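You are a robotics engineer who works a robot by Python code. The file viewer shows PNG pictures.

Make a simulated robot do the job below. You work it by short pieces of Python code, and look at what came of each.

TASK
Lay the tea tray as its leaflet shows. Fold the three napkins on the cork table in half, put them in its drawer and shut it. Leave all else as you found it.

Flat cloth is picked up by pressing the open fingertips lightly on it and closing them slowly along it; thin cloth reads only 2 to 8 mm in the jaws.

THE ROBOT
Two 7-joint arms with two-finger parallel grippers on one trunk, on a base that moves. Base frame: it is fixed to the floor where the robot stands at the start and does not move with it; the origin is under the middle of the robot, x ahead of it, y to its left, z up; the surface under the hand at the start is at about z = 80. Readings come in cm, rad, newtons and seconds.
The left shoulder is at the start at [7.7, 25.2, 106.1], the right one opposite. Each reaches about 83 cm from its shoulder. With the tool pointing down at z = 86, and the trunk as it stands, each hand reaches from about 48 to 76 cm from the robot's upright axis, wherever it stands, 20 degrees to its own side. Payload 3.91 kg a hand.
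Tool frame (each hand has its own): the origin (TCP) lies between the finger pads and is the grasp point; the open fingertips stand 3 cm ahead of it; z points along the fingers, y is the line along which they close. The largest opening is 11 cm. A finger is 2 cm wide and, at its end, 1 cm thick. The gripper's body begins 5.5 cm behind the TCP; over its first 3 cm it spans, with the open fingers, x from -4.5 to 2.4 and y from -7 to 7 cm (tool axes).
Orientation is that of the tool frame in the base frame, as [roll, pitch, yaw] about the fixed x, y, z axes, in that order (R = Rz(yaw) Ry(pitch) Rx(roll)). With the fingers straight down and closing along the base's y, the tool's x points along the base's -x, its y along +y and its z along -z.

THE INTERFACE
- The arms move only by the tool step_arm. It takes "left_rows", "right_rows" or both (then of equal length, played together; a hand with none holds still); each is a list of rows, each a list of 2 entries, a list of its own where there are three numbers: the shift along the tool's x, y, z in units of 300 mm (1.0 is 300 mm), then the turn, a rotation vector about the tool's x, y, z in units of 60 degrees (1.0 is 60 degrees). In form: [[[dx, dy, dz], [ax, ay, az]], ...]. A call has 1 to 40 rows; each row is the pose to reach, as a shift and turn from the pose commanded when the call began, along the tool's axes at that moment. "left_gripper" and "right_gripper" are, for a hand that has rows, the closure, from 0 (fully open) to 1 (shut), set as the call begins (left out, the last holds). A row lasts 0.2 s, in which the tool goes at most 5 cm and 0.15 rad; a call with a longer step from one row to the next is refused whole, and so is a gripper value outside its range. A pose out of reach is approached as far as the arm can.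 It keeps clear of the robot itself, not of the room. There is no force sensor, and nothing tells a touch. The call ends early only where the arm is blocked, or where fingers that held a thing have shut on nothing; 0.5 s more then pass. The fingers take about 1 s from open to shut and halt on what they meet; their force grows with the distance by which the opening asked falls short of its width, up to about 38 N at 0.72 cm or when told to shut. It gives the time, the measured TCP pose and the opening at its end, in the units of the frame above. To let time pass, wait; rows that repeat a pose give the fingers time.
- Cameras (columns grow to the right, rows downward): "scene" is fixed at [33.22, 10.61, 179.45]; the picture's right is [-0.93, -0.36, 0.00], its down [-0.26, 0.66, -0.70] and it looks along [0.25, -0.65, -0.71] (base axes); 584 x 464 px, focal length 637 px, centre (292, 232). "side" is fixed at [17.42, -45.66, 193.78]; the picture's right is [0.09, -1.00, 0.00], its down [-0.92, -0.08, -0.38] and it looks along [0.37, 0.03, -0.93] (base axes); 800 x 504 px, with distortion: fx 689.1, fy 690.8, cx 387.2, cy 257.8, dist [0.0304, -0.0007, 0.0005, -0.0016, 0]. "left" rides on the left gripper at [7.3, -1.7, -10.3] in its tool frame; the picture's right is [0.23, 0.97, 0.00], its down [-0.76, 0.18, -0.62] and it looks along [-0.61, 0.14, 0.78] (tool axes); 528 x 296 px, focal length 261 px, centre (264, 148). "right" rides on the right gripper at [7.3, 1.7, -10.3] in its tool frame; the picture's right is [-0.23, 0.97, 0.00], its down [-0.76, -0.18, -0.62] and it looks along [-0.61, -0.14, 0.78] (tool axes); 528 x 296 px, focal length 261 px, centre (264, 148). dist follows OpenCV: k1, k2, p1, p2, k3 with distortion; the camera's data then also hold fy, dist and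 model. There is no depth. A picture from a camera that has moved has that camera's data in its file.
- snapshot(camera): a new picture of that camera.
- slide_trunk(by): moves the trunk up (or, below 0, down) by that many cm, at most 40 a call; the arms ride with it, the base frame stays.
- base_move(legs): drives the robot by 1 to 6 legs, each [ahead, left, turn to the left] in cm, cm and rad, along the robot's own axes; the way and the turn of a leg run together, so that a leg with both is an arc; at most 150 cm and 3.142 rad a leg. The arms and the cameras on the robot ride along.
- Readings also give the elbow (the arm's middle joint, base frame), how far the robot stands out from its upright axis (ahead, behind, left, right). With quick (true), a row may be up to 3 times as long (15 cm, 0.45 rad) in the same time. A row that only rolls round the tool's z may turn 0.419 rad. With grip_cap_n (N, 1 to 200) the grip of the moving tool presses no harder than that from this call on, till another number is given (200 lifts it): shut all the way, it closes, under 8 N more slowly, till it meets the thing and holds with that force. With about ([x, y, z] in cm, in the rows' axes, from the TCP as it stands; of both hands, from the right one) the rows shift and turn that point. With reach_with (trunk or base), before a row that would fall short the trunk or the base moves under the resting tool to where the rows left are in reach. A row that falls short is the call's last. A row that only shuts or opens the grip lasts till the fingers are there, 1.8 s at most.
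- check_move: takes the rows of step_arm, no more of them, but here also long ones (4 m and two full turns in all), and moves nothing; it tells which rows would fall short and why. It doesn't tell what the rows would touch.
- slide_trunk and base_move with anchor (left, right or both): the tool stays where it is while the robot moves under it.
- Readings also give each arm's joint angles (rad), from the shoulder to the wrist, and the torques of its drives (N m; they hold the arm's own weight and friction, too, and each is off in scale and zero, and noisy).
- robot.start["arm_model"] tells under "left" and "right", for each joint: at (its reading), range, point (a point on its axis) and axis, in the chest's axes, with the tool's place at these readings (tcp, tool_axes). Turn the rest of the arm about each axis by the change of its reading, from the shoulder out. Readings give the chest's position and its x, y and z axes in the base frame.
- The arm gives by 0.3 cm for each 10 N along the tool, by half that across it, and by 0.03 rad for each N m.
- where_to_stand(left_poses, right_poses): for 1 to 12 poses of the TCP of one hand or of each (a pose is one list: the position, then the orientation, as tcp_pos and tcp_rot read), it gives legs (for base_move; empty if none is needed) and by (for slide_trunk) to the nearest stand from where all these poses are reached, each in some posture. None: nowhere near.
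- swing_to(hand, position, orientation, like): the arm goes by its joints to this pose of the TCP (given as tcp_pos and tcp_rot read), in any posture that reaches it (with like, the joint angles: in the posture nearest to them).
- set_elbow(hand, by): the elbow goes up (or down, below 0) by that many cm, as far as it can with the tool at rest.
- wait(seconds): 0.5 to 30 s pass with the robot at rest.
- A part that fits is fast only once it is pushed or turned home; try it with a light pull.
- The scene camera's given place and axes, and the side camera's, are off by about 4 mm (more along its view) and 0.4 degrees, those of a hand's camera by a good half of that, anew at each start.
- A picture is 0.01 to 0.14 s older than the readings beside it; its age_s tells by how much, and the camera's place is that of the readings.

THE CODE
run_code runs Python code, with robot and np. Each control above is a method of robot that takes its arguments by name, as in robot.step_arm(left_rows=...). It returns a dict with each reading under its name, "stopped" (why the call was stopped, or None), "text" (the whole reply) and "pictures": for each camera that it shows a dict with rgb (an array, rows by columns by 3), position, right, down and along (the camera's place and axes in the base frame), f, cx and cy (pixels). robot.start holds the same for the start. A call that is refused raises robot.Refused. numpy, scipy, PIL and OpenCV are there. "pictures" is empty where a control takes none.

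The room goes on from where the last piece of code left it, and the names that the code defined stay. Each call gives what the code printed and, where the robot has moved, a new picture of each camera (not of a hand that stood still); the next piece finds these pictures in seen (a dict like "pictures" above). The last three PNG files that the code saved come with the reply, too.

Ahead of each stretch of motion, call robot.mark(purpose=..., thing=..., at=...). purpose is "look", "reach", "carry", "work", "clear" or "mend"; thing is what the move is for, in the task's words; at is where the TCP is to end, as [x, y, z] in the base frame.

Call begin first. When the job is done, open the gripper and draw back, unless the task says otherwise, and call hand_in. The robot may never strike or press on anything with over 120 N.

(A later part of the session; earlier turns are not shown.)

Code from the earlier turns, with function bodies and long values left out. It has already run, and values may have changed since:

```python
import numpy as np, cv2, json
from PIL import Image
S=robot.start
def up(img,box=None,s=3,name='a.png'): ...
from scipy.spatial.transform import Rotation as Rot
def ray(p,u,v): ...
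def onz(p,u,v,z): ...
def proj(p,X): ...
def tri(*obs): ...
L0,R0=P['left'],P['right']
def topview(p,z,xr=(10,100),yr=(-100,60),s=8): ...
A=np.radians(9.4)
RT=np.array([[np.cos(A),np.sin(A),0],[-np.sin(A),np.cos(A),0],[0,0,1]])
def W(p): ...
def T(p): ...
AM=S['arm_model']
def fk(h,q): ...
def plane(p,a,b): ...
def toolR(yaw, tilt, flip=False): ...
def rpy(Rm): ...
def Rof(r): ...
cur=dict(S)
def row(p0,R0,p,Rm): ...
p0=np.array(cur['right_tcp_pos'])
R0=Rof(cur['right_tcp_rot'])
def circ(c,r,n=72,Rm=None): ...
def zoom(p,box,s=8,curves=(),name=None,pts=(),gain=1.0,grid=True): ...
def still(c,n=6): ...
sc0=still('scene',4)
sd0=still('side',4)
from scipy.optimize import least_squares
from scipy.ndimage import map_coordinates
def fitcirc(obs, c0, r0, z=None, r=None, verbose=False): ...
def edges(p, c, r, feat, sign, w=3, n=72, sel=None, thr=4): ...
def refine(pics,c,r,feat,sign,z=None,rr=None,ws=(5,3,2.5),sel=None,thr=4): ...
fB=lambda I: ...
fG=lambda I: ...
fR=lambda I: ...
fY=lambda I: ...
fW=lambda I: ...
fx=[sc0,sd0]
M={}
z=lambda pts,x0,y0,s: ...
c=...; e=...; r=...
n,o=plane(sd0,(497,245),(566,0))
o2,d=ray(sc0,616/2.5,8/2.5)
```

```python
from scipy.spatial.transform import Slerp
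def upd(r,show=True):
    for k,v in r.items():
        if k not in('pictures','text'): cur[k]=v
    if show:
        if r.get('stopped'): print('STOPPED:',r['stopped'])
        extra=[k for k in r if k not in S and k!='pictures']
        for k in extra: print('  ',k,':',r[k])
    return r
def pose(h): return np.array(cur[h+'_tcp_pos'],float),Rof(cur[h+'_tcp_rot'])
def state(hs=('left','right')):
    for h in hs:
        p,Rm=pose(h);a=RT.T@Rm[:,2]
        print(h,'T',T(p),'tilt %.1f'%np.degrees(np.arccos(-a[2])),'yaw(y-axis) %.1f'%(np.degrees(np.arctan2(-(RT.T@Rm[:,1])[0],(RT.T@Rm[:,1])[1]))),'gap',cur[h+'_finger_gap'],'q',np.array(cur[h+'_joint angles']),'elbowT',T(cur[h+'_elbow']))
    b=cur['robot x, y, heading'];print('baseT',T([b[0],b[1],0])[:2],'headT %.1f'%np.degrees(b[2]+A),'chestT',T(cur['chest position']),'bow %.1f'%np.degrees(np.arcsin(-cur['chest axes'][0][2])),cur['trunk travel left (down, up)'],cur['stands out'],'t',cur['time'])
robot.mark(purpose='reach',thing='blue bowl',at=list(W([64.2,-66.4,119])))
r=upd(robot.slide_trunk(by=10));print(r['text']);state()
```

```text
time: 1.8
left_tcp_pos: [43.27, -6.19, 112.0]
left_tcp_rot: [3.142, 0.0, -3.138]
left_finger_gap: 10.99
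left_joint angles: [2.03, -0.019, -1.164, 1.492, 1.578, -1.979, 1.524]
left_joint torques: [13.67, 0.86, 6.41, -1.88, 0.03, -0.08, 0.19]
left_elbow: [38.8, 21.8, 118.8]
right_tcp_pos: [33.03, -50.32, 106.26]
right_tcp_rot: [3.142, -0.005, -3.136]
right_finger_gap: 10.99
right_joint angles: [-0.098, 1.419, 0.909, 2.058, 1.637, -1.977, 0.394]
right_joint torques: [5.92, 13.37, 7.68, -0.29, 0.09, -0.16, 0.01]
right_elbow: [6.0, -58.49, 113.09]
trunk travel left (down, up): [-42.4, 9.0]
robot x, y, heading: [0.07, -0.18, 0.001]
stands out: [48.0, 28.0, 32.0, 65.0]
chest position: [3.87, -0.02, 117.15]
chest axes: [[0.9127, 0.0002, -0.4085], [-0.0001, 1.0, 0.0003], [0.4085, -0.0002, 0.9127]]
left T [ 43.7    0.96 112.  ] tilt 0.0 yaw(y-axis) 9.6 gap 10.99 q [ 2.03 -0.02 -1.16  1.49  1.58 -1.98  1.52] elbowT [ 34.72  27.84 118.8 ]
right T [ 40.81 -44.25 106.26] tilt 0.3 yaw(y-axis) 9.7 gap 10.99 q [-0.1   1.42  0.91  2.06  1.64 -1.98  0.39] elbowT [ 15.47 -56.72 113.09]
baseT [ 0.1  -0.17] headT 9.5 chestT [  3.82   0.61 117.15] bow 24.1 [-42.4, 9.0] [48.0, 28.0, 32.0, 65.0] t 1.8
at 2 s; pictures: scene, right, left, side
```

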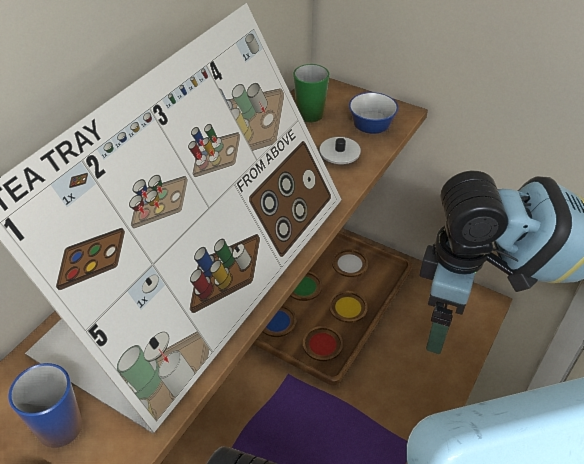

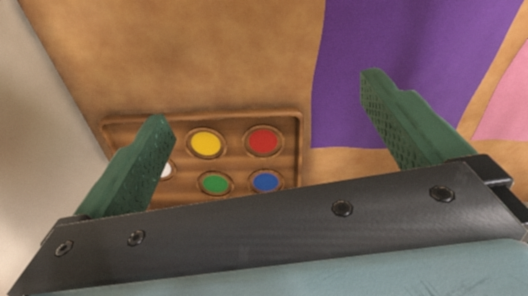

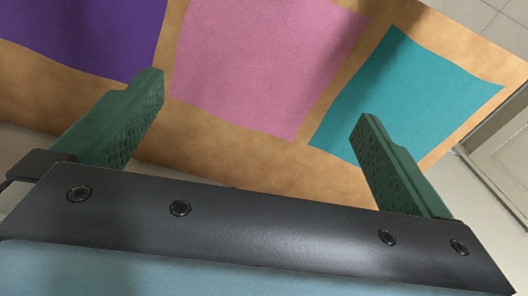

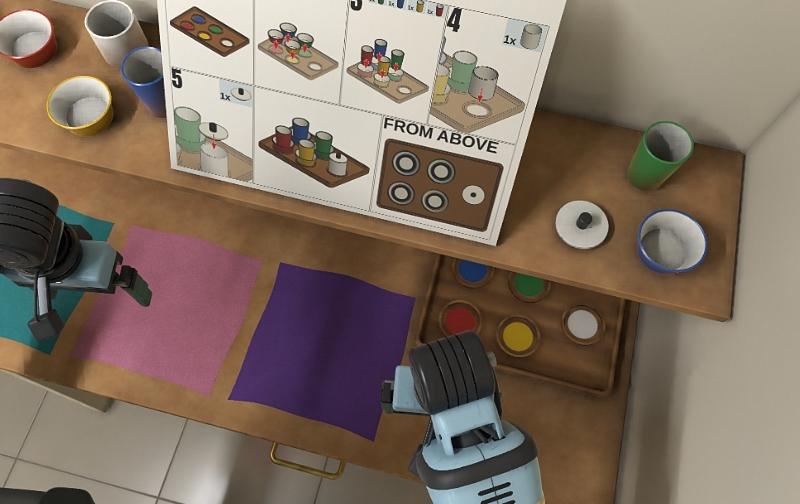

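```python
def dense(wps,blend=4.0):
    # wps: list of (pos,R); returns dense poses with rounded corners and a cost coordinate
    ps=[np.array(w[0],float) for w in wps];Rs=[Rot.from_matrix(w[1]) for w in wps]
    L=[max(np.linalg.norm(ps[i+1]-ps[i]),(Rs[i].inv()*Rs[i+1]).magnitude()*33,1e-3) for i in range(len(ps)-1)]
    def at(i,s):
        f=s/L[i];return ps[i]+(ps[i+1]-ps[i])*f,Rs[i]*Rot.from_rotvec((Rs[i].inv()*Rs[i+1]).as_rotvec()*f)
    b=[0]+[min(wps[i][2] if len(wps[i])>2 else blend,L[i-1]*.5,L[i]*.5) for i in range(1,len(ps)-1)]+[0]
    out=[]
    for i in range(len(L)):
        for s in np.linspace(b[i],L[i]-b[i+1],max(2,int(L[i]*3))): out.append(at(i,s))
        if b[i+1]>0:
            pa,Ra=at(i,L[i]-b[i+1]);pb,Rb=at(i+1,b[i+1]);Rc=Rs[i+1];va=(Rc.inv()*Ra).as_rotvec();vb=(Rc.inv()*Rb).as_rotvec()
            for t in np.linspace(0,1,max(4,int(b[i+1]*6)))[1:-1]:
                out.append(((1-t)**2*pa+2*t*(1-t)*ps[i+1]+t*t*pb,Rc*Rot.from_rotvec((1-t)**2*va+t*t*vb)))
    Pp=np.array([o[0] for o in out]);Rr=Rot.concatenate([o[1] for o in out])
    ds=np.maximum(np.maximum(np.linalg.norm(np.diff(Pp,axis=0),axis=1),(Rr[:-1].inv()*Rr[1:]).magnitude()*33),1e-6)
    return Pp,Rr,np.concatenate([[0],np.cumsum(ds)])
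def profile(Lt,v,acc,vend):
    s=np.linspace(0,Lt,400);vv=np.minimum(v,np.minimum(np.sqrt(0.5**2+2*acc*s),np.sqrt(vend**2+2*acc*.6*(Lt-s))))
    t=np.concatenate([[0],np.cumsum(np.diff(s)/(0.5*(vv[1:]+vv[:-1])))]);return s,t
def traj(h,wps,v=4.0,acc=1.2,vend=0.4,n=None,blend=5,start=None):
    st=start or pose(h);Pp,Rr,c=dense([st]+list(wps),blend)
    s,t=profile(c[-1],v,acc,vend);N=n or max(1,int(np.ceil(t[-1])))
    ss=np.clip(np.interp(np.linspace(0,t[-1],N+1)[1:],t,s),0,c[-1])
    Rs=Slerp(c,Rr)(ss).as_matrix()
    return [(np.array([np.interp(x,c,Pp[:,k]) for k in range(3)]),Rs[i]) for i,x in enumerate(ss)]
def rows(h,tr,start=None):
    p0,R0=start or pose(h);return [row(p0,R0,p,Rm) for p,Rm in tr]
def chest(): return np.array(cur['chest position']),np.array(cur['chest axes']).T
def simik(h,tr,q=None,ch=None):
    q=np.array(cur[h+'_joint angles'] if q is None else q,float);cp,cR=ch or chest();rg=np.array(AM[h]['range']);out=[]
    for p,Rm in tr:
        pc=cR.T@(p-cp);Rc=cR.T@Rm
        for it in range(25):
            t,Rt,pts,ax=fk(h,q);e=np.concatenate([pc-t,30*Rot.from_matrix(Rc@Rt.T).as_rotvec()])
            if np.linalg.norm(e)<.02: break
            J=np.vstack([np.cross(ax,t-pts).T,30*ax.T]);mg=np.minimum(q-rg[:,0],rg[:,1]-q)
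            g=J.T@e;w=np.where((mg<.3)&(np.sign(g)==np.sign(q-rg.mean(1))),np.clip(mg/.3,.01,1),1)
            Jw=J*w;dq=w*(Jw.T@np.linalg.solve(Jw@Jw.T+1*np.eye(6),e));dq*=min(1,.2/np.abs(dq).max());q=np.clip(q+dq,rg[:,0],rg[:,1])
        out.append((q.copy(),cp+cR@pts[3],np.linalg.norm(e)))
    return out
def boxd(X,lo,hi):
    d=np.maximum(np.array(lo)-X,X-np.array(hi));return np.linalg.norm(np.maximum(d,0),axis=-1)+np.minimum(d.max(-1),0)
def cyld(X,c,r,z0,z1):
    d=np.stack([np.linalg.norm(X[:,:2]-np.array(c)[:2],axis=1)-r,np.maximum(z0-X[:,2],X[:,2]-z1)],1);return np.linalg.norm(np.maximum(d,0),axis=1)+np.minimum(d.max(1),0)
def leafd(X):
    n=np.array([-26.1,14.8]);n/=np.linalg.norm(n)
    d=np.stack([(X[:,0]-59.7)*n[0]+(X[:,2]-116)*n[1],np.maximum(-47-X[:,1],X[:,1]+4.4),np.maximum(116-X[:,2],X[:,2]-143)],1);return np.linalg.norm(np.maximum(d,0),axis=1)+np.minimum(d.max(1),0)
items={'blue bowl':([64.25,-66.4],4.03,116,119.7),'green cup':([74.2,-63.2],2.85,116,124.2),'lid':([65,-56.4],3.25,116,117.2),'knob':([65,-56.4],.8,116,119),
'blue cup':([69.4,0.1],2.85,116,124),'yellow bowl':([64.7,8.5],4.03,116,119.6),'red bowl':([72.8,19.9],4.03,116,119.6),'pot':([75.4,7.5],3.0,116,123)}
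def env(X,skip=()):
    o={'table':boxd(X,[34.2,-75.3,66],[82,47.5,79.8]),'shelf':boxd(X,[58,-75.5,114.2],[82,47.5,116.1]),'wallR':X[:,1]+75.6,'wallB':81-X[:,0],'leaflet':leafd(X),'trayrim':np.minimum(boxd(X,[54.3,-72,79],[55.3,-39.5,82.2]),boxd(X,[54.3,-40.3,79],[77,-39.3,82.2]))}
    for k,(c,r,z0,z1) in items.items(): o[k]=cyld(X,c,r,z0,z1)
    return {k:v for k,v in o.items() if k not in skip}
def handpts(h,gap):
    o=[]
    for s in(-1,1):
        for zz in np.arange(-5.5,3.1,.85):
            for x in(-1,0,1):
                for y in(0,1.0 if zz>1 else 1.6): o.append([x,s*(gap/2+y),zz,0])
    for x in np.linspace(-4.5,2.4,5):
        for y in np.linspace(-7,7,9):
            for zz in(-5.5,-8.5): o.append([x,y,zz,0])
    o+=[[0,0,-11,4.5],[-2,0,-11,4],[0,0,-14,4],[0,0,-19,5],[7.8,1.7 if h=='right' else -1.7,-11,2.3]]
    return np.array(o)
def clear(h,tr,gap=11,held=None,skip=(),q=None,ch=None,arm=True,lim=3.0):
    hp=handpts(h,gap);best={};sim=simik(h,tr,q,ch) if arm else [None]*len(tr)
    if held is not None: hp=np.vstack([hp,np.c_[held,np.zeros(len(held))]])
    nh=len(handpts(h,gap))
    for i,((p,Rm),s) in enumerate(zip(tr,sim)):
        X=p+hp[:,:3]@Rm.T;r=hp[:,3];lab=['finger']*(nh-95)+['body']*90+['neck']*3+['wrist','cam']+['held']*(len(hp)-nh)
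        if arm:
            w=p-19*Rm[:,2];e=s[1];f=np.linspace(.3,1,6)[:,None];X=np.vstack([X,w+(e-w)*f]);r=np.r_[r,np.full(6,6.)];lab=lab+['forearm']*6
        for k,d in env(X@RT,skip).items():
            d=d-r;j=np.argmin(d)
            if k not in best or d[j]<best[k][0]: best[k]=(round(float(d[j]),1),i,lab[j])
    print(h,len(tr),'rows; near:',{k:v for k,v in best.items() if v[0]<lim},('q_end',sim[-1][0],'elbT',T(sim[-1][1]),'err %.1f'%max(s[2] for s in sim)) if arm else '')
    return sim
def chk(**k): print('check:',robot.check_move(**{h+'_rows':rows(h,t) for h,t in k.items()})['text'])
def go(show=True,kw={},lg=None,rg=None,**k):
    a={h+'_rows':rows(h,t) for h,t in k.items()}
    if lg is not None:a['left_gripper']=lg
    if rg is not None:a['right_gripper']=rg
    r=upd(robot.step_arm(**a,**kw))
    for h,t in k.items():
        p,Rm=pose(h);print(h,'miss',T(p-t[-1][0]),'%.3f rad'%Rot.from_matrix(Rm.T@t[-1][1]).magnitude())
    if show: state(tuple(k))
    return r
Rg=toolR(-32,35);pre=W([64.25,-66.4,119.6])-Rg[:,2]*9
trR=traj('right',[(pre-np.array([11,0,0]),Rg)])
trL=traj('left',[(np.array([40,20,104.]),toolR(15,10)),(np.array([30,44,96.]),toolR(20,10))],blend=12)
n=max(len(trL),len(trR));trR=traj('right',[(pre-np.array([11,0,0]),Rg)],n=n)
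clear('left',trL);clear('right',trR);chk(left=trL,right=trR);print(T(pre))
```

```text
left 18 rows; near: {} ('q_end', array([ 1.01,  1.96, -0.85,  2.43,  1.48, -1.06,  0.84]), 'elbT', array([ -7.85,  56.28, 126.27]), 'err 0.0')
right 18 rows; near: {} ('q_end', array([-0.04,  1.65,  1.27,  1.36,  1.15, -1.82,  0.37]), 'elbT', array([ 18.26, -55.96, 120.71]), 'err 0.0')
check: every row is in reach
[ 59.87 -63.66 126.97]
at 2 s; pictures: scene, side
```

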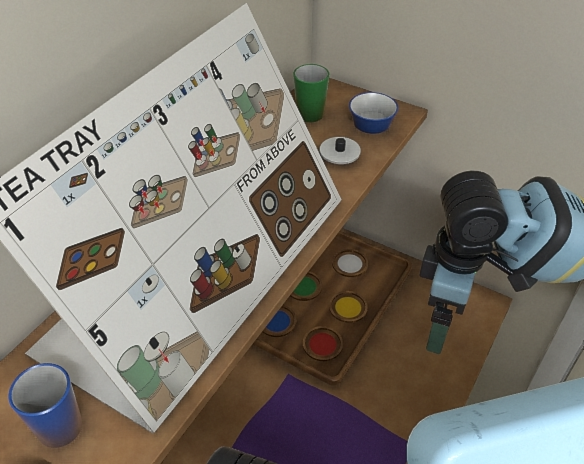

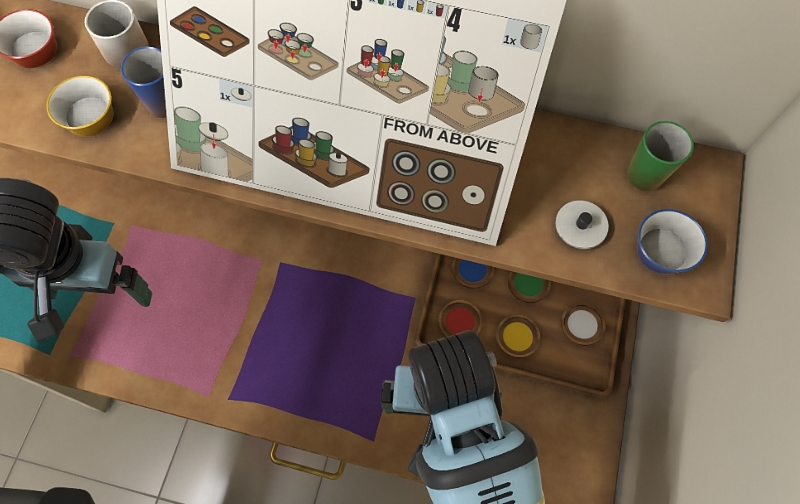

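```python
trL=traj('left',[(np.array([42,20,103.]),toolR(12,8)),(np.array([37,45,95.]),toolR(15,10))],blend=12)
trR=traj('right',[(pre-np.array([11,-1.0,-1]),Rg)],n=len(trL))
clear('left',trL);chk(left=trL,right=trR)
robot.mark(purpose='reach',thing='blue bowl',at=list(pre))
go(left=trL,right=trR)
r=upd(robot.base_move(legs=[[11,0,0]]));state()
```

```text
left 18 rows; near: {} ('q_end', array([ 0.92,  1.69, -0.66,  2.21,  1.45, -1.25,  0.7 ]), 'elbT', array([ -2.95,  58.74, 119.47]), 'err 0.0')
check: every row is in reach
   left joints allow a turn about the tool's z of : [3.665, -2.269]
   right joints allow a turn about the tool's z of : [2.618, -3.316]
left miss [-0.03  0.05  0.08] 0.007 rad
right miss [-0.11  0.03  0.17] 0.006 rad
left T [29.13 50.48 95.08] tilt 10.3 yaw(y-axis) 15.2 gap 10.99 q [ 1.76  1.65 -1.44  2.21  1.41 -1.34  0.69] elbowT [ -3.45  58.83 116.69]
right T [ 48.75 -64.44 128.14] tilt 35.2 yaw(y-axis) -32.2 gap 10.99 q [-0.06  1.66  1.31  1.38  1.15 -1.85  0.39] elbowT [ 18.38 -55.85 121.3 ]
baseT [ 0.09 -0.17] headT 9.5 chestT [  3.78   0.61 117.31] bow 24.0 [-42.4, 9.0] [44.0, 28.0, 65.0, 78.0] t 5.9
left T [39.93 52.25 95.09] tilt 10.3 yaw(y-axis) 15.3 gap 10.99 q [ 1.76  1.65 -1.44  2.21  1.41 -1.34  0.69] elbowT [  7.4   60.62 116.68]
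right T [ 59.55 -62.63 128.15] tilt 35.2 yaw(y-axis) -32.2 gap 10.99 q [-0.06  1.66  1.31  1.38  1.15 -1.85  0.39] elbowT [ 29.31 -54.03 121.3 ]
baseT [11.23  1.95] headT 9.3 chestT [ 14.6    2.41 117.31] bow 23.9 [-42.6, 8.8] [44.0, 28.0, 65.0, 78.0] t 7.7
at 8 s; pictures: scene, right, left, side
```

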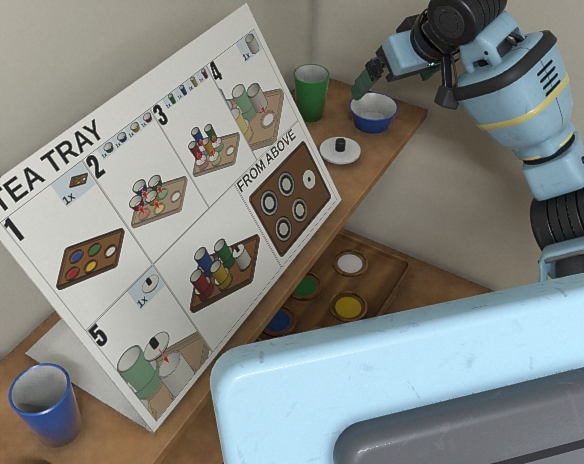

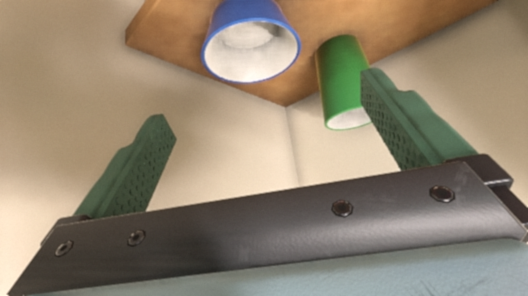

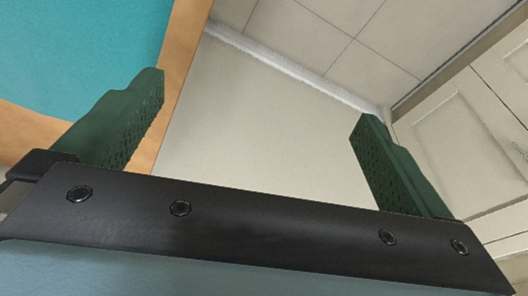

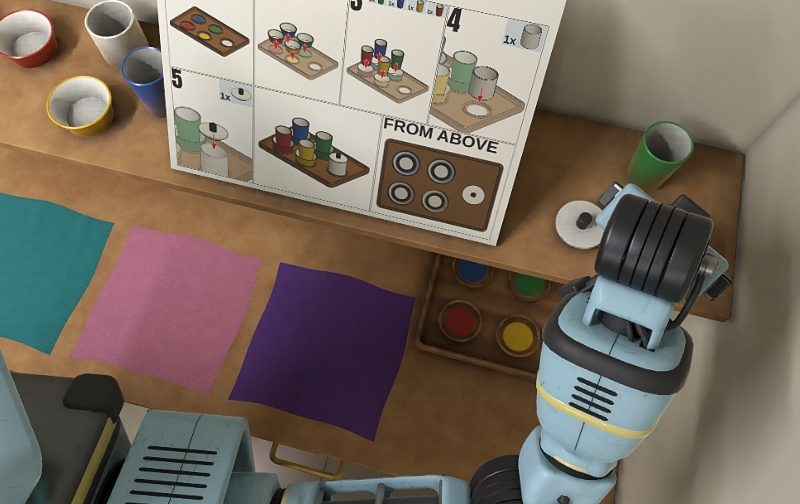

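```python
hr=still('right',3);sc1=still('scene',3)
a=refine([hr],M['blue bowl in'][0],3.76,fW,-1,rr=3.76,ws=(10,5,3));print('bowl in',a,T(a[0]),T(a[0]-M['blue bowl in'][0]))
b=refine([hr],a[0],4.04,fB,-1,rr=4.04,ws=(3,3),sel=lambda X,uv:uv[1]>40);print('bowl out',b,T(b[0]))
cc=a[0]
zoom(hr,(170,0,400,140),6,[circ(cc,3.76),circ(cc+[0,0,0],4.03),circ(cc-[0,0,3.5],3.0),circ(M['green cup in'][0]+cc-M['blue bowl in'][0],2.55),circ(M['green cup in'][0]+cc-M['blue bowl in'][0]-[0,0,8],2.3)],name='a.png')
p,Rm=pose('right')
def fingers(h,gap=None):
    p,Rm=pose(h);g=(gap or cur[h+'_finger_gap'])/2
    return [p+Rm@np.array([x,s*(g+y),3]) for s in(-1,1) for x in(-1,1) for y in(0,1)]
zoom(hr,(0,0,528,296),2.5,pts=fingers('right'),name='b.png');zoom(sc1,(330,0,480,140),8,pts=fingers('right'),name='c.png')
```

```text
bowl in (array([ 52.26, -76.11, 119.16]), 3.76, 0.028960781118396776, [72]) [ 63.98 -66.55 119.16] [-0.29 -0.13 -0.4 ]
bowl out (array([ 52.37, -76.28, 119.1 ]), 4.04, 0.025364004369194698, [48]) [ 64.13 -66.7  119.1 ]
at 8 s; pictures: a.png, b.png, c.png
```

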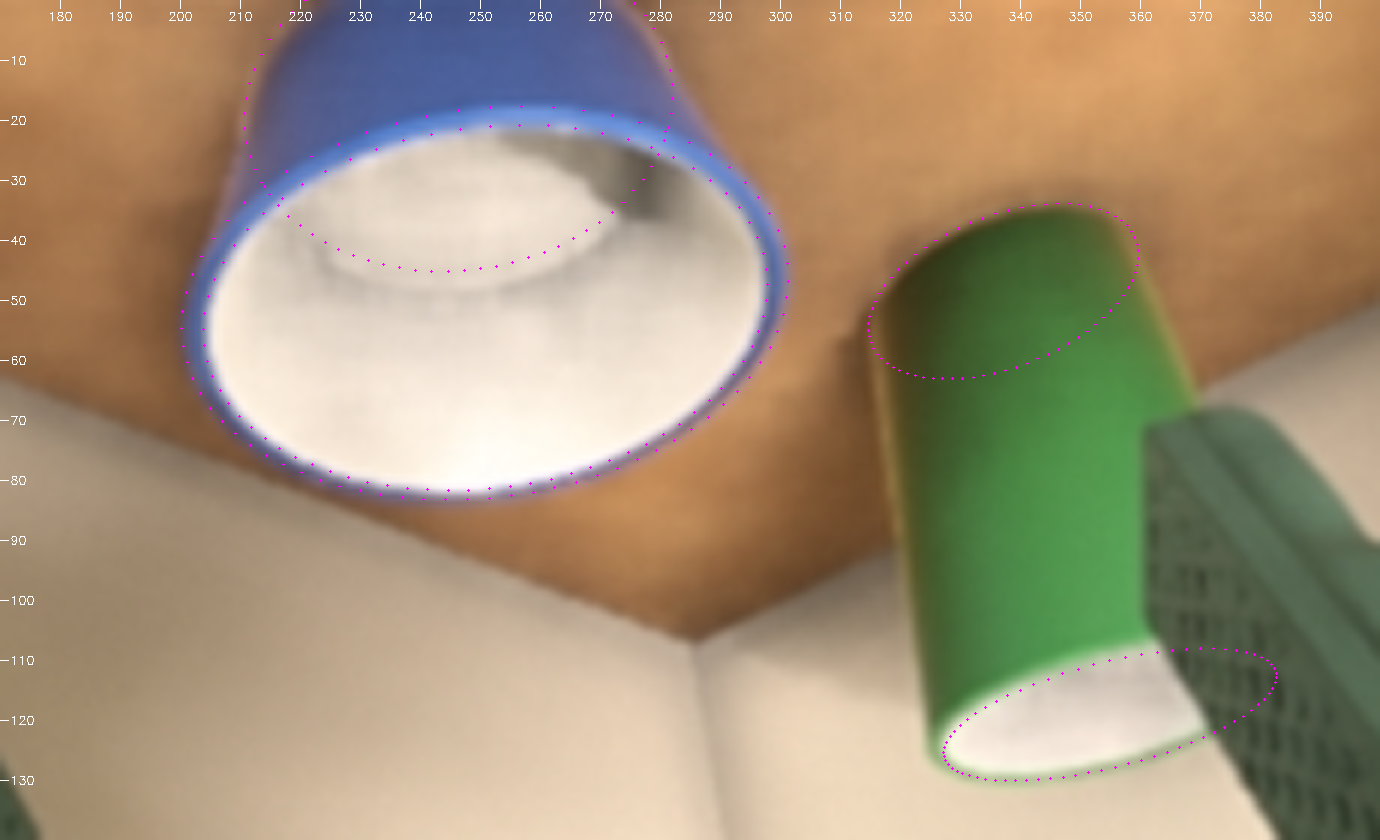

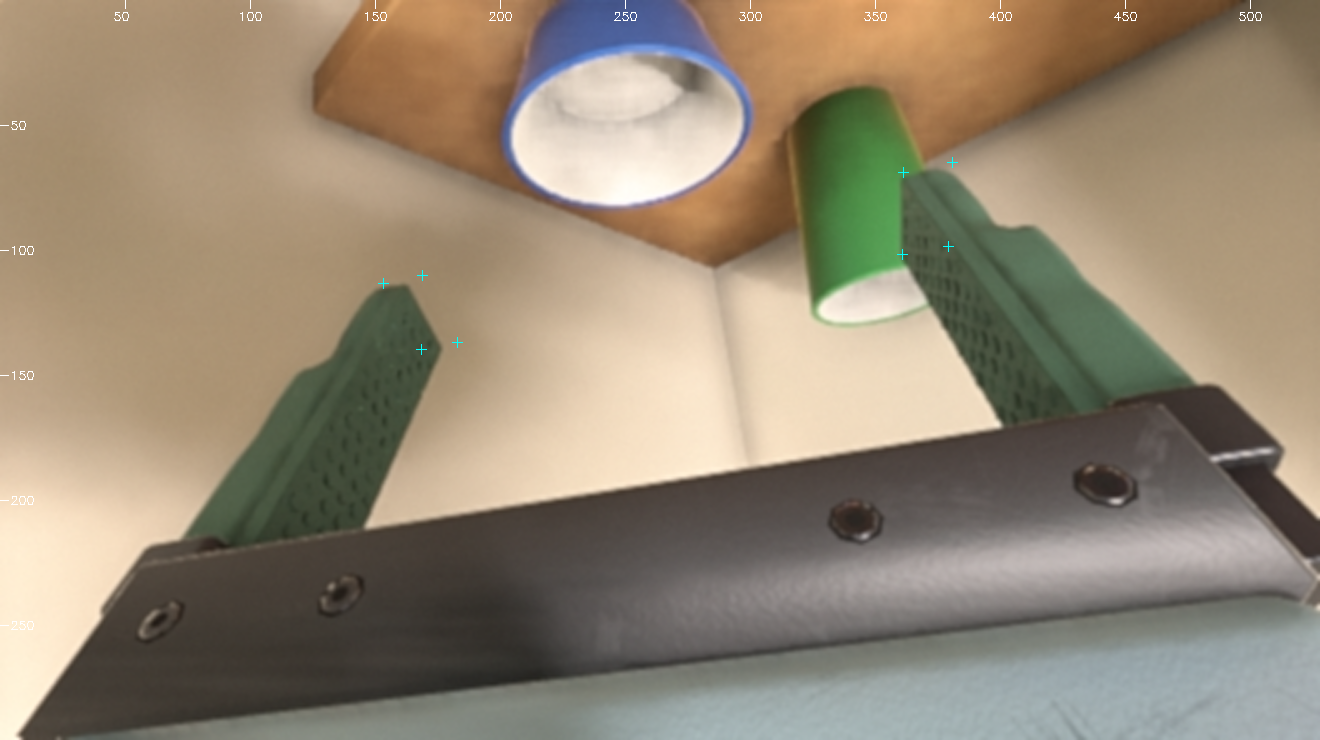

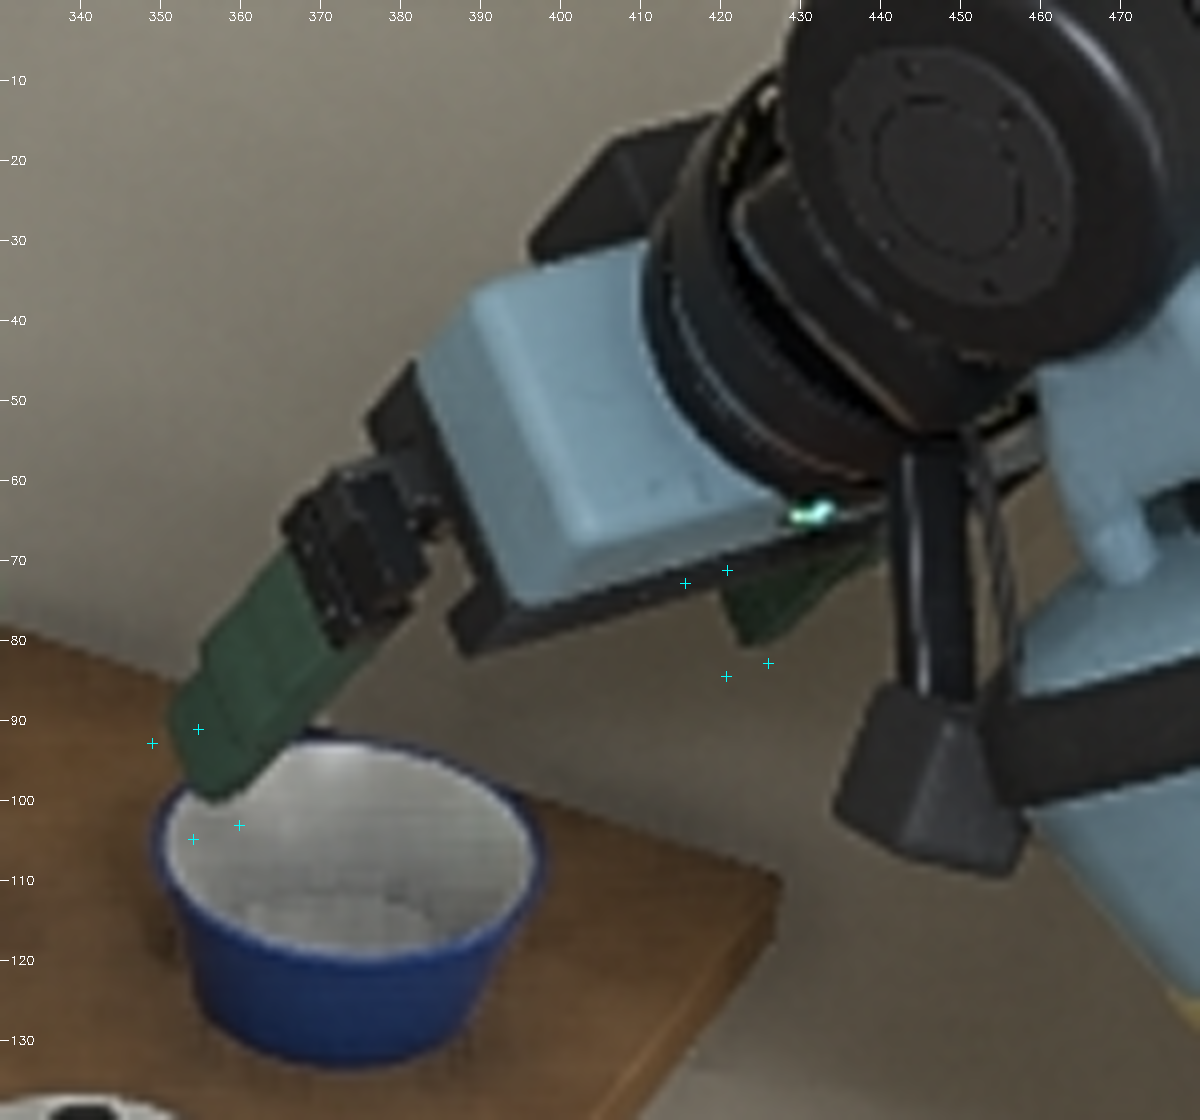

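```python
hl=still('left',3)
a=zoom(hr,(135,100,195,160),12,pts=fingers('right'));b=zoom(hr,(345,55,405,115),12,pts=fingers('right'))
Image.fromarray(np.hstack([a,b])).save('a.png')
a=zoom(hl,(125,55,185,115),12,pts=fingers('left'));b=zoom(hl,(335,100,395,160),12,pts=fingers('left'))
Image.fromarray(np.hstack([a,b])).save('b.png')
for h,p in(('right',hr),('left',hl)):
    t,Rm=pose(h);print(h,Rm.T@(p['position']-t),Rm.T@p['right'],Rm.T@p['down'],Rm.T@p['along'])
```

```text
right [  7.37   1.69 -10.35] [-0.23  0.97 -0.  ] [-0.76 -0.18 -0.62] [-0.61 -0.14  0.78]
left [  7.27  -1.69 -10.18] [0.23 0.97 0.  ] [-0.76  0.18 -0.62] [-0.61  0.14  0.78]
at 8 s; pictures: a.png, b.png
```

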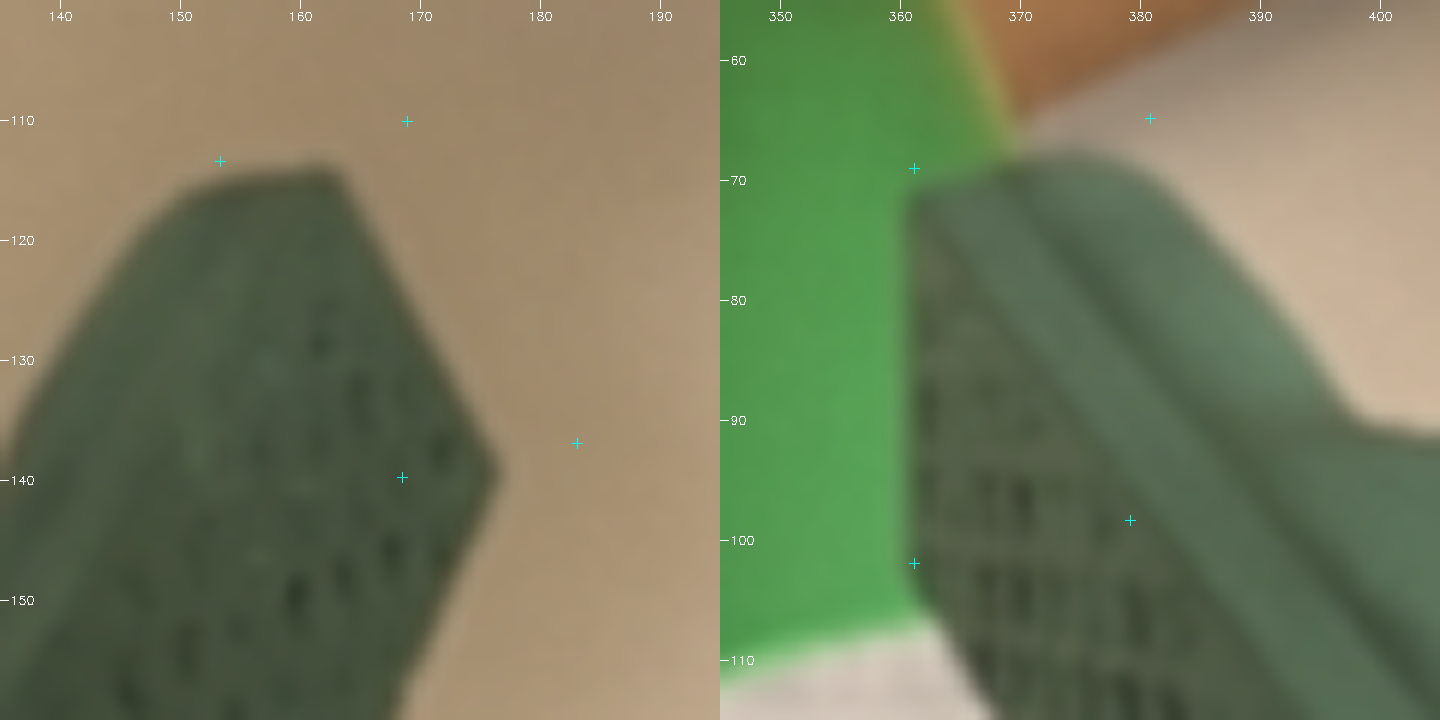

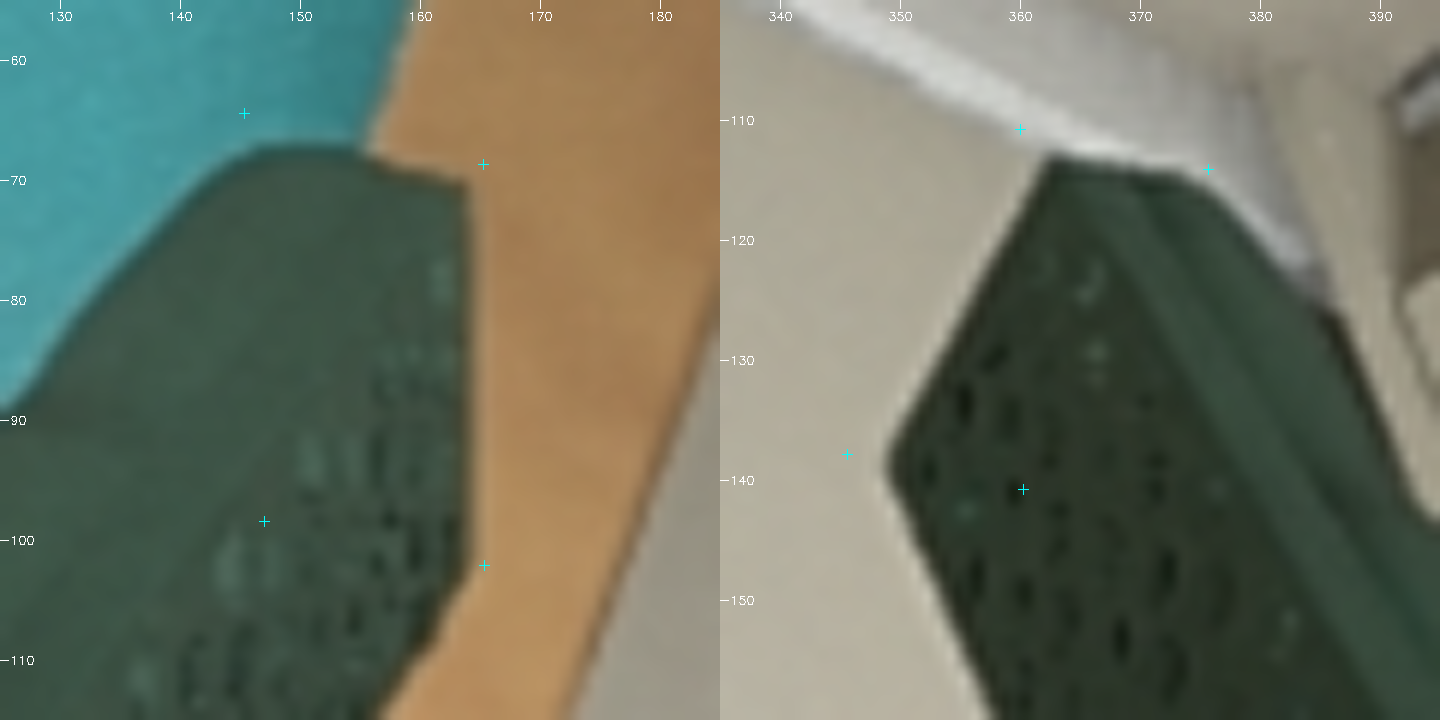

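```python
def closure(g): return float(np.clip(1-g/11,0,1))
def hold(h,n=1): return [pose(h)]*n
def grip(h,c,cap=None,n=1):
    kw={} if cap is None else {'grip_cap_n':cap}
    r=upd(robot.step_arm(**{h+'_rows':[[[0,0,0],[0,0,0]]]*n,h+'_gripper':c},**kw),show=False);print('gap',cur[h+'_finger_gap'],r['stopped']);return r
cb=W([64.05,-66.6,119.15]);g=cb-Rg[:,2]*1.0
tr=traj('right',[(g-Rg[:,2]*4,Rg),(g,Rg)],v=2.5)
clear('right',tr,gap=10.3,lim=4);chk(right=tr)
robot.mark(purpose='reach',thing='blue bowl',at=list(g))
go(right=tr,rg=closure(10.3))
h1=still('right',2)
a=refine([h1],cb,3.76,fW,-1,rr=3.76,ws=(10,5,3));t,Rm=pose('right');print(a,T(a[0]),'in tool',Rm.T@(a[0]-t))
zoom(h1,(0,0,528,296),2.5,[circ(a[0],3.76),circ(a[0]-[0,0,3.5],3)],name='a.png')
```

```text
right 6 rows; near: {'shelf': (0.8, 5, 'finger'), 'wallR': (2.7, 5, 'finger'), 'blue bowl': (0.8, 3, 'finger'), 'green cup': (2.4, 5, 'finger'), 'lid': (2.0, 4, 'finger'), 'knob': (3.0, 4, 'finger')} ('q_end', array([-0.2 ,  1.6 ,  1.21,  1.3 ,  1.18, -1.59,  0.36]), 'elbT', array([ 28.96, -54.39, 119.02]), 'err 0.0')
check: every row is in reach
   right joints allow a turn about the tool's z of : [2.618, -3.316]
right miss [ 0.11  0.02 -0.04] 0.005 rad
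right T [ 63.67 -66.28 119.93] tilt 35.2 yaw(y-axis) -32.1 gap 10.3 q [-0.16  1.6   1.18  1.31  1.17 -1.58  0.36] elbowT [ 29.07 -54.38 119.01]
baseT [11.25  1.95] headT 9.3 chestT [ 14.69   2.41 117.3 ] bow 24.0 [-42.6, 8.8] [47.0, 28.0, 65.0, 82.0] t 9.3
(array([ 52.26, -76.06, 119.04]), 3.76, 0.026208123400147325, [72]) [ 63.98 -66.5  119.04] in tool [ 0.2  -0.02  0.95]
at 9 s; pictures: scene, right, side, a.png
```

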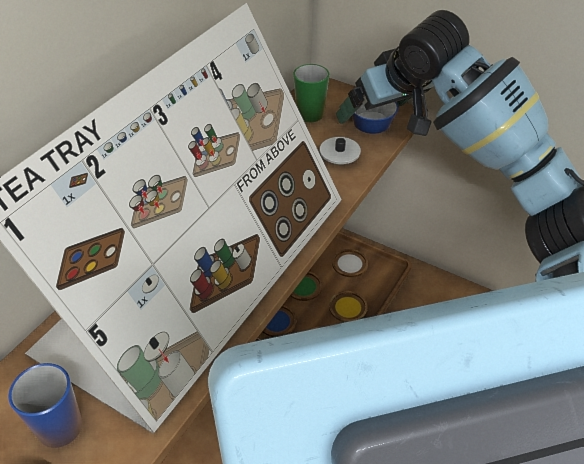

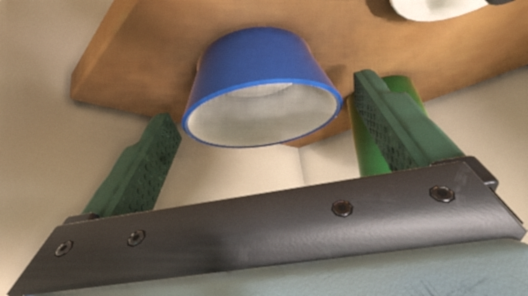

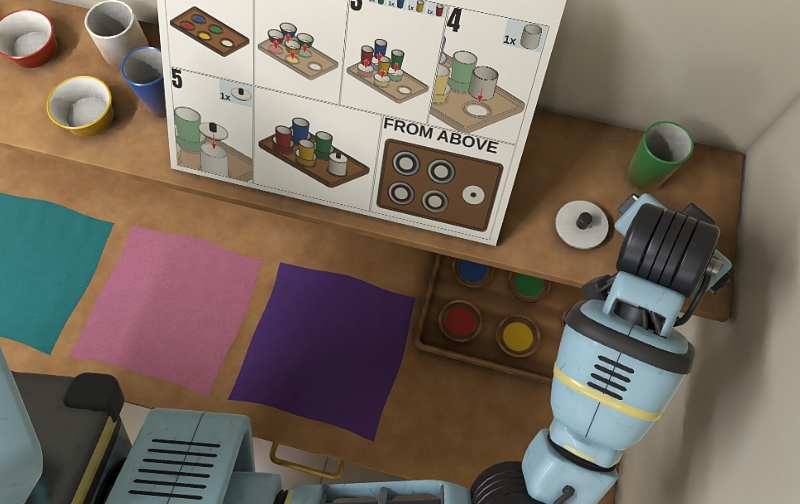

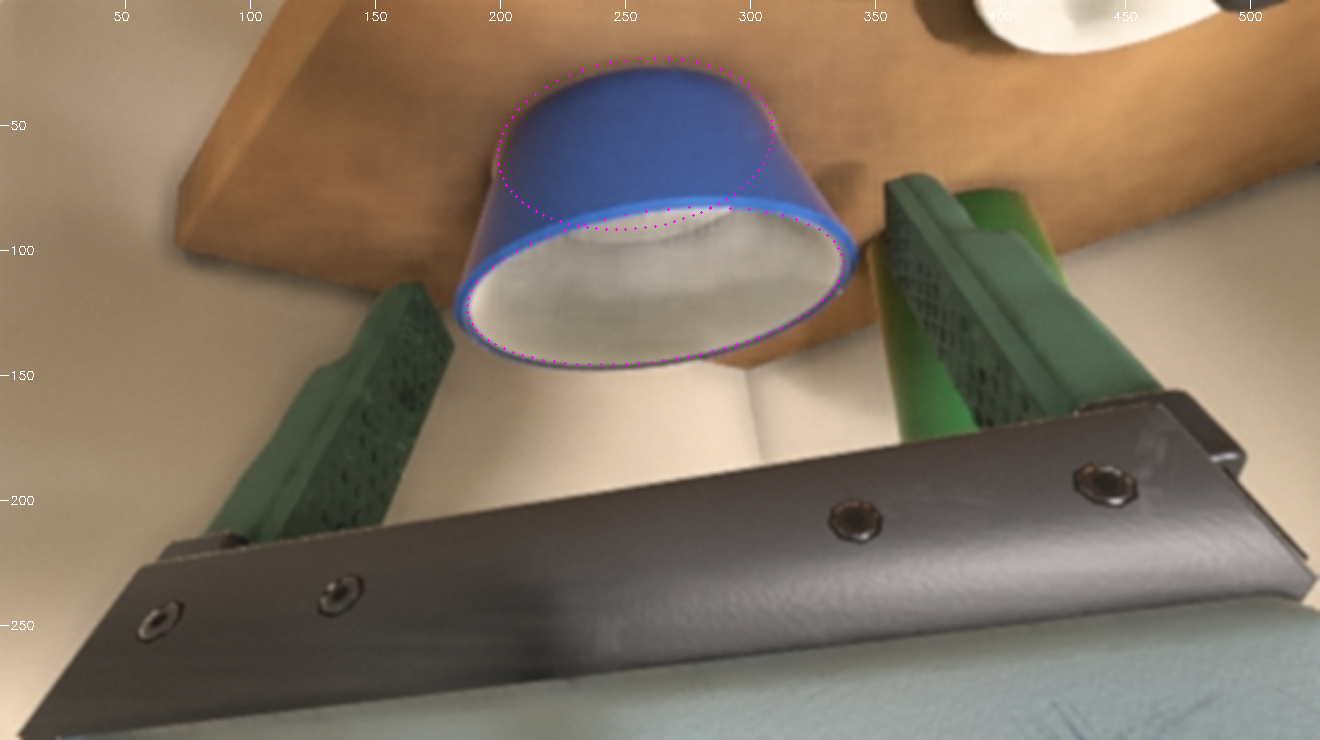

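```python
grip('right',1.0,cap=15)
def rimfit(p,c0,R0,r,feat,sign,ws=(6,3,2.5),sel=None):
    # free 3D circle of known radius (centre and tilt) in one or more pictures
    pics=p if isinstance(p,list) else [p];c=np.array(c0,float);w2=np.zeros(2)
    def C(c,w2,n=72): return circ(c,r,n,Rot.from_rotvec([w2[0],w2[1],0]).as_matrix())
    for w in ws:
        ob=[]
        for pc in pics:
            F=feat(pc['rgb'].astype(float));X=C(c,w2);uv=proj(pc,X);tg=np.roll(uv,-1,0)-np.roll(uv,1,0)
            nm=np.stack([tg[:,1],-tg[:,0]],1);nm/=np.linalg.norm(nm,axis=1)[:,None];nm*=np.sign(np.sum(nm*(uv-uv.mean(0)),1))[:,None];t=np.arange(-w,w+.01,.25)
            for i in range(72):
                if sel is not None and not sel(X[i],uv[i]): continue
                q=uv[i]+t[:,None]*nm[i]
                if q.min()<1 or q[:,0].max()>F.shape[1]-1 or q[:,1].max()>F.shape[0]-1: continue
                v=map_coordinates(F,[q[:,1]-.5,q[:,0]-.5],order=1);gg=sign*np.convolve(v,[1,1,1,0,-1,-1,-1],'same')/3;gg[:3]=0;gg[-3:]=0;k=np.argmax(gg)
                if gg[k]<4 or k<=3 or k>=len(t)-4: continue
                ww=np.clip(gg[k-3:k+4]-0.6*gg[k],0,None);ob.append((pc,i,uv[i]+nm[i]*np.sum(ww*t[k-3:k+4])/ww.sum(),nm[i]))
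        def f(x):
            X=C(x[:3],x[3:]);U={id(pc):proj(pc,X) for pc in pics}
            return np.r_[[(U[id(pc)][i]-u)@n for pc,i,u,n in ob],x[3:]*5]
        s=least_squares(f,np.r_[c,w2],loss='soft_l1',f_scale=.4);c=s.x[:3];w2=s.x[3:]
    return c,np.degrees(w2),float(np.median(np.abs(s.fun))),len(ob)
h2=still('right',2);a=rimfit(h2,cb,None,3.76,fW,-1);t,Rm=pose('right');print(a,T(a[0]),'in tool',Rm.T@(a[0]-t));print(rimfit(h1,cb,None,3.76,fW,-1))
def heldpts(c,rt,rb,hh,Rm,t):
    return (np.vstack([circ(c,rt,16),circ(c-[0,0,hh],rb,16)])-t)@Rm
hp=heldpts(a[0],4.03,3.0,3.4,Rm,t)
spot={k:T(M[k+' spot'][0]) for k in('red','yellow','green','blue','white')}
Rp=toolR(-25,35)
endp=W([70.9,-45.85,83.6])-Rp[:,2]*1.0+W([-7*np.cos(np.radians(25)),7*np.sin(np.radians(25)),4.5])
tr=traj('right',[(t+W([-.5,.3,3]),Rg,2),(W([49,-60,123]),Rg,6),(W([47,-48,104]),Rp,10),(W([52,-42,92]),Rp,8),(endp,Rp)],v=3.8)
sim=clear('right',tr,gap=8,held=hp,skip=('blue bowl',),lim=5);chk(right=tr)
for (p,_),s in list(zip(tr,sim))[::3]: print(T(p),s[0],T(s[1]))
```

```text
gap 7.8 None
(array([ 52.11, -76.16, 119.07]), array([-0.36,  0.68]), 0.24553514326021203, 71) [ 63.85 -66.63 119.07] in tool [ 0.22 -0.2   0.91]
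(array([ 52.27, -76.04, 119.04]), array([-0.48,  0.57]), 0.22381574372132862, 72)
right 21 rows; near: {'table': (1.8, 20, 'forearm'), 'shelf': (0.6, 0, 'held'), 'wallR': (3.2, 0, 'body'), 'trayrim': (2.5, 20, 'held'), 'green cup': (3.0, 0, 'finger'), 'lid': (3.1, 0, 'finger'), 'knob': (4.0, 2, 'finger')} ('q_end', array([ 0.57,  0.34,  0.47,  2.03,  0.15, -1.7 ,  0.2 ]), 'elbT', array([ 29.75, -33.05,  86.26]), 'err 0.0')
check: every row is in reach
[ 63.5  -66.17 120.96] [-0.15  1.62  1.19  1.3   1.17 -1.61  0.36] [ 29.22 -54.29 119.48]
[ 56.23 -63.05 122.97] [-0.02  1.46  1.3   1.59  1.1  -1.88  0.4 ] [ 26.49 -55.02 115.57]
[ 48.65 -57.51 119.01] [-0.27  1.23  1.6   2.01  1.21 -1.99  0.53] [ 20.6  -54.95 110.17]
[ 47.61 -51.64 109.76] [-0.04  0.97  1.28  2.31  1.1  -1.99  0.57] [ 19.04 -51.95 101.48]
[ 48.65 -46.2  100.33] [ 0.16  0.65  0.93  2.48  0.75 -1.99  0.46] [ 19.58 -44.79  91.94]
[ 54.25 -42.46  92.  ] [ 0.38  0.29  0.65  2.37  0.26 -1.88  0.17] [ 23.76 -33.12  85.09]
[ 61.99 -42.54  89.44] [ 0.52  0.33  0.51  2.1   0.16 -1.74  0.2 ] [ 28.38 -33.06  85.88]
at 11 s; pictures: scene, right, side
```

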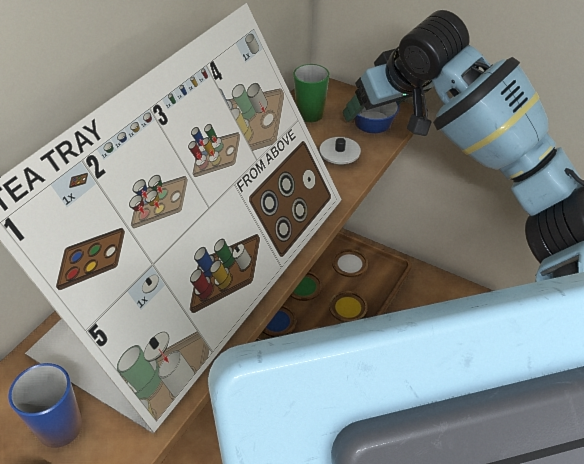

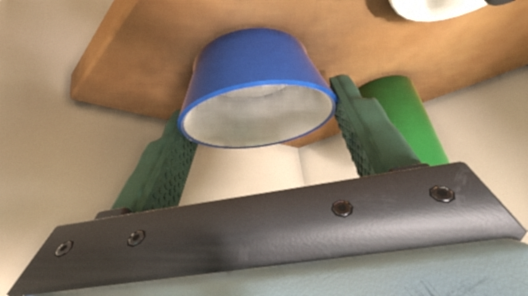

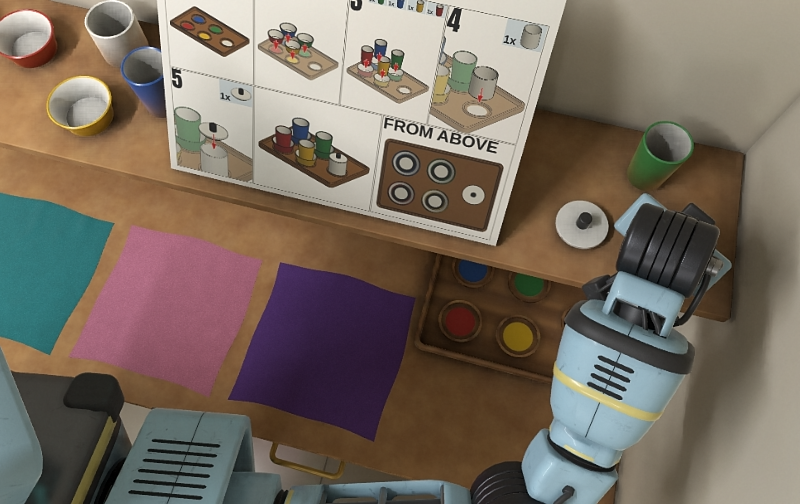

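```python
for nm,wps in {'a':[(t+W([-.5,.3,3]),Rg,2),(W([51,-64,123]),Rg,4),(W([50,-64,100]),Rg,8),(W([56,-54,92]),Rg,8),(endp,Rp)],
 'b':[(t+W([-.5,.3,3]),Rg,2),(W([51,-64,123]),toolR(-25,35),4),(W([50,-63,100]),toolR(-10,35),8),(W([56,-53,92]),toolR(-5,35),8),(W([63.3,-45.8,89]),toolR(0,35))]}.items():
    tr=traj('right',wps,v=3.8)
    sim=clear('right',tr,gap=8,held=hp,skip=('blue bowl',),lim=6);chk(right=tr)
    for (p,_),s in list(zip(tr,sim))[::3]: print(T(p),s[0],T(s[1]))
```

```text
right 21 rows; near: {'table': (4.4, 20, 'forearm'), 'shelf': (0.6, 0, 'held'), 'wallR': (3.2, 0, 'body'), 'leaflet': (5.4, 15, 'wrist'), 'trayrim': (2.5, 20, 'held'), 'green cup': (3.0, 0, 'finger'), 'lid': (3.0, 0, 'finger'), 'knob': (4.1, 0, 'finger')} ('q_end', array([ 0.48,  0.5 ,  0.38,  2.03,  0.27, -1.66,  0.4 ]), 'elbT', array([ 27.99, -38.15,  88.11]), 'err 0.0')
check: every row is in reach
[ 63.5  -66.17 120.95] [-0.15  1.62  1.19  1.3   1.17 -1.6   0.36] [ 29.21 -54.29 119.47]
[ 55.89 -64.79 122.98] [-0.02  1.46  1.31  1.54  1.08 -1.87  0.34] [ 26.45 -55.02 115.54]
[ 50.68 -64.   115.64] [ 0.07  1.18  1.31  1.81  0.98 -1.95  0.3 ] [ 23.13 -53.99 106.71]
[ 50.3  -63.86 104.78] [ 0.24  0.87  1.15  1.93  0.75 -1.89  0.14] [ 22.72 -49.28  97.12]
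[ 53.07 -58.89  95.91] [ 0.28  0.64  0.96  2.03  0.56 -1.76  0.17] [ 22.44 -43.91  91.21]
[ 58.37 -50.69  91.22] [ 0.35  0.55  0.66  2.07  0.4  -1.69  0.31] [ 24.15 -40.7   88.93]
[ 62.87 -44.3   89.37] [ 0.45  0.51  0.43  2.04  0.3  -1.67  0.38] [ 27.12 -38.76  88.24]
right 20 rows; near: {'table': (4.9, 19, 'held'), 'shelf': (0.6, 0, 'held'), 'wallR': (3.2, 0, 'body'), 'trayrim': (3.7, 19, 'held'), 'green cup': (3.0, 0, 'finger'), 'lid': (3.0, 0, 'finger'), 'knob': (4.1, 0, 'finger')} ('q_end', array([ 0.44,  0.53,  0.59,  1.93,  0.62, -1.6 , -0.15]), 'elbT', array([ 26.72, -39.54,  88.62]), 'err 0.0')
check: every row is in reach
[ 63.5  -66.17 120.95] [-0.15  1.62  1.19  1.3   1.17 -1.6   0.36] [ 29.21 -54.29 119.47]
[ 55.85 -64.79 122.98] [-0.01  1.46  1.32  1.52  1.11 -1.87  0.26] [ 26.35 -55.04 115.37]
[ 50.68 -63.68 115.58] [ 0.09  1.16  1.33  1.77  1.08 -1.94  0.1 ] [ 23.14 -53.87 106.31]
[ 50.3  -63.06 104.7 ] [ 0.23  0.87  1.22  1.86  0.95 -1.88 -0.15] [ 22.4  -49.41  97.26]
[ 53.08 -57.87  95.89] [ 0.28  0.64  1.05  1.95  0.83 -1.77 -0.25] [ 22.32 -44.13  91.39]
[ 58.67 -50.4   90.94] [ 0.35  0.54  0.78  1.99  0.7  -1.66 -0.18] [ 23.95 -40.89  89.03]
[ 62.81 -46.28  89.2 ] [ 0.43  0.53  0.61  1.94  0.63 -1.6  -0.15] [ 26.4  -39.7   88.66]
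at 11 s; pictures: scene, side
```

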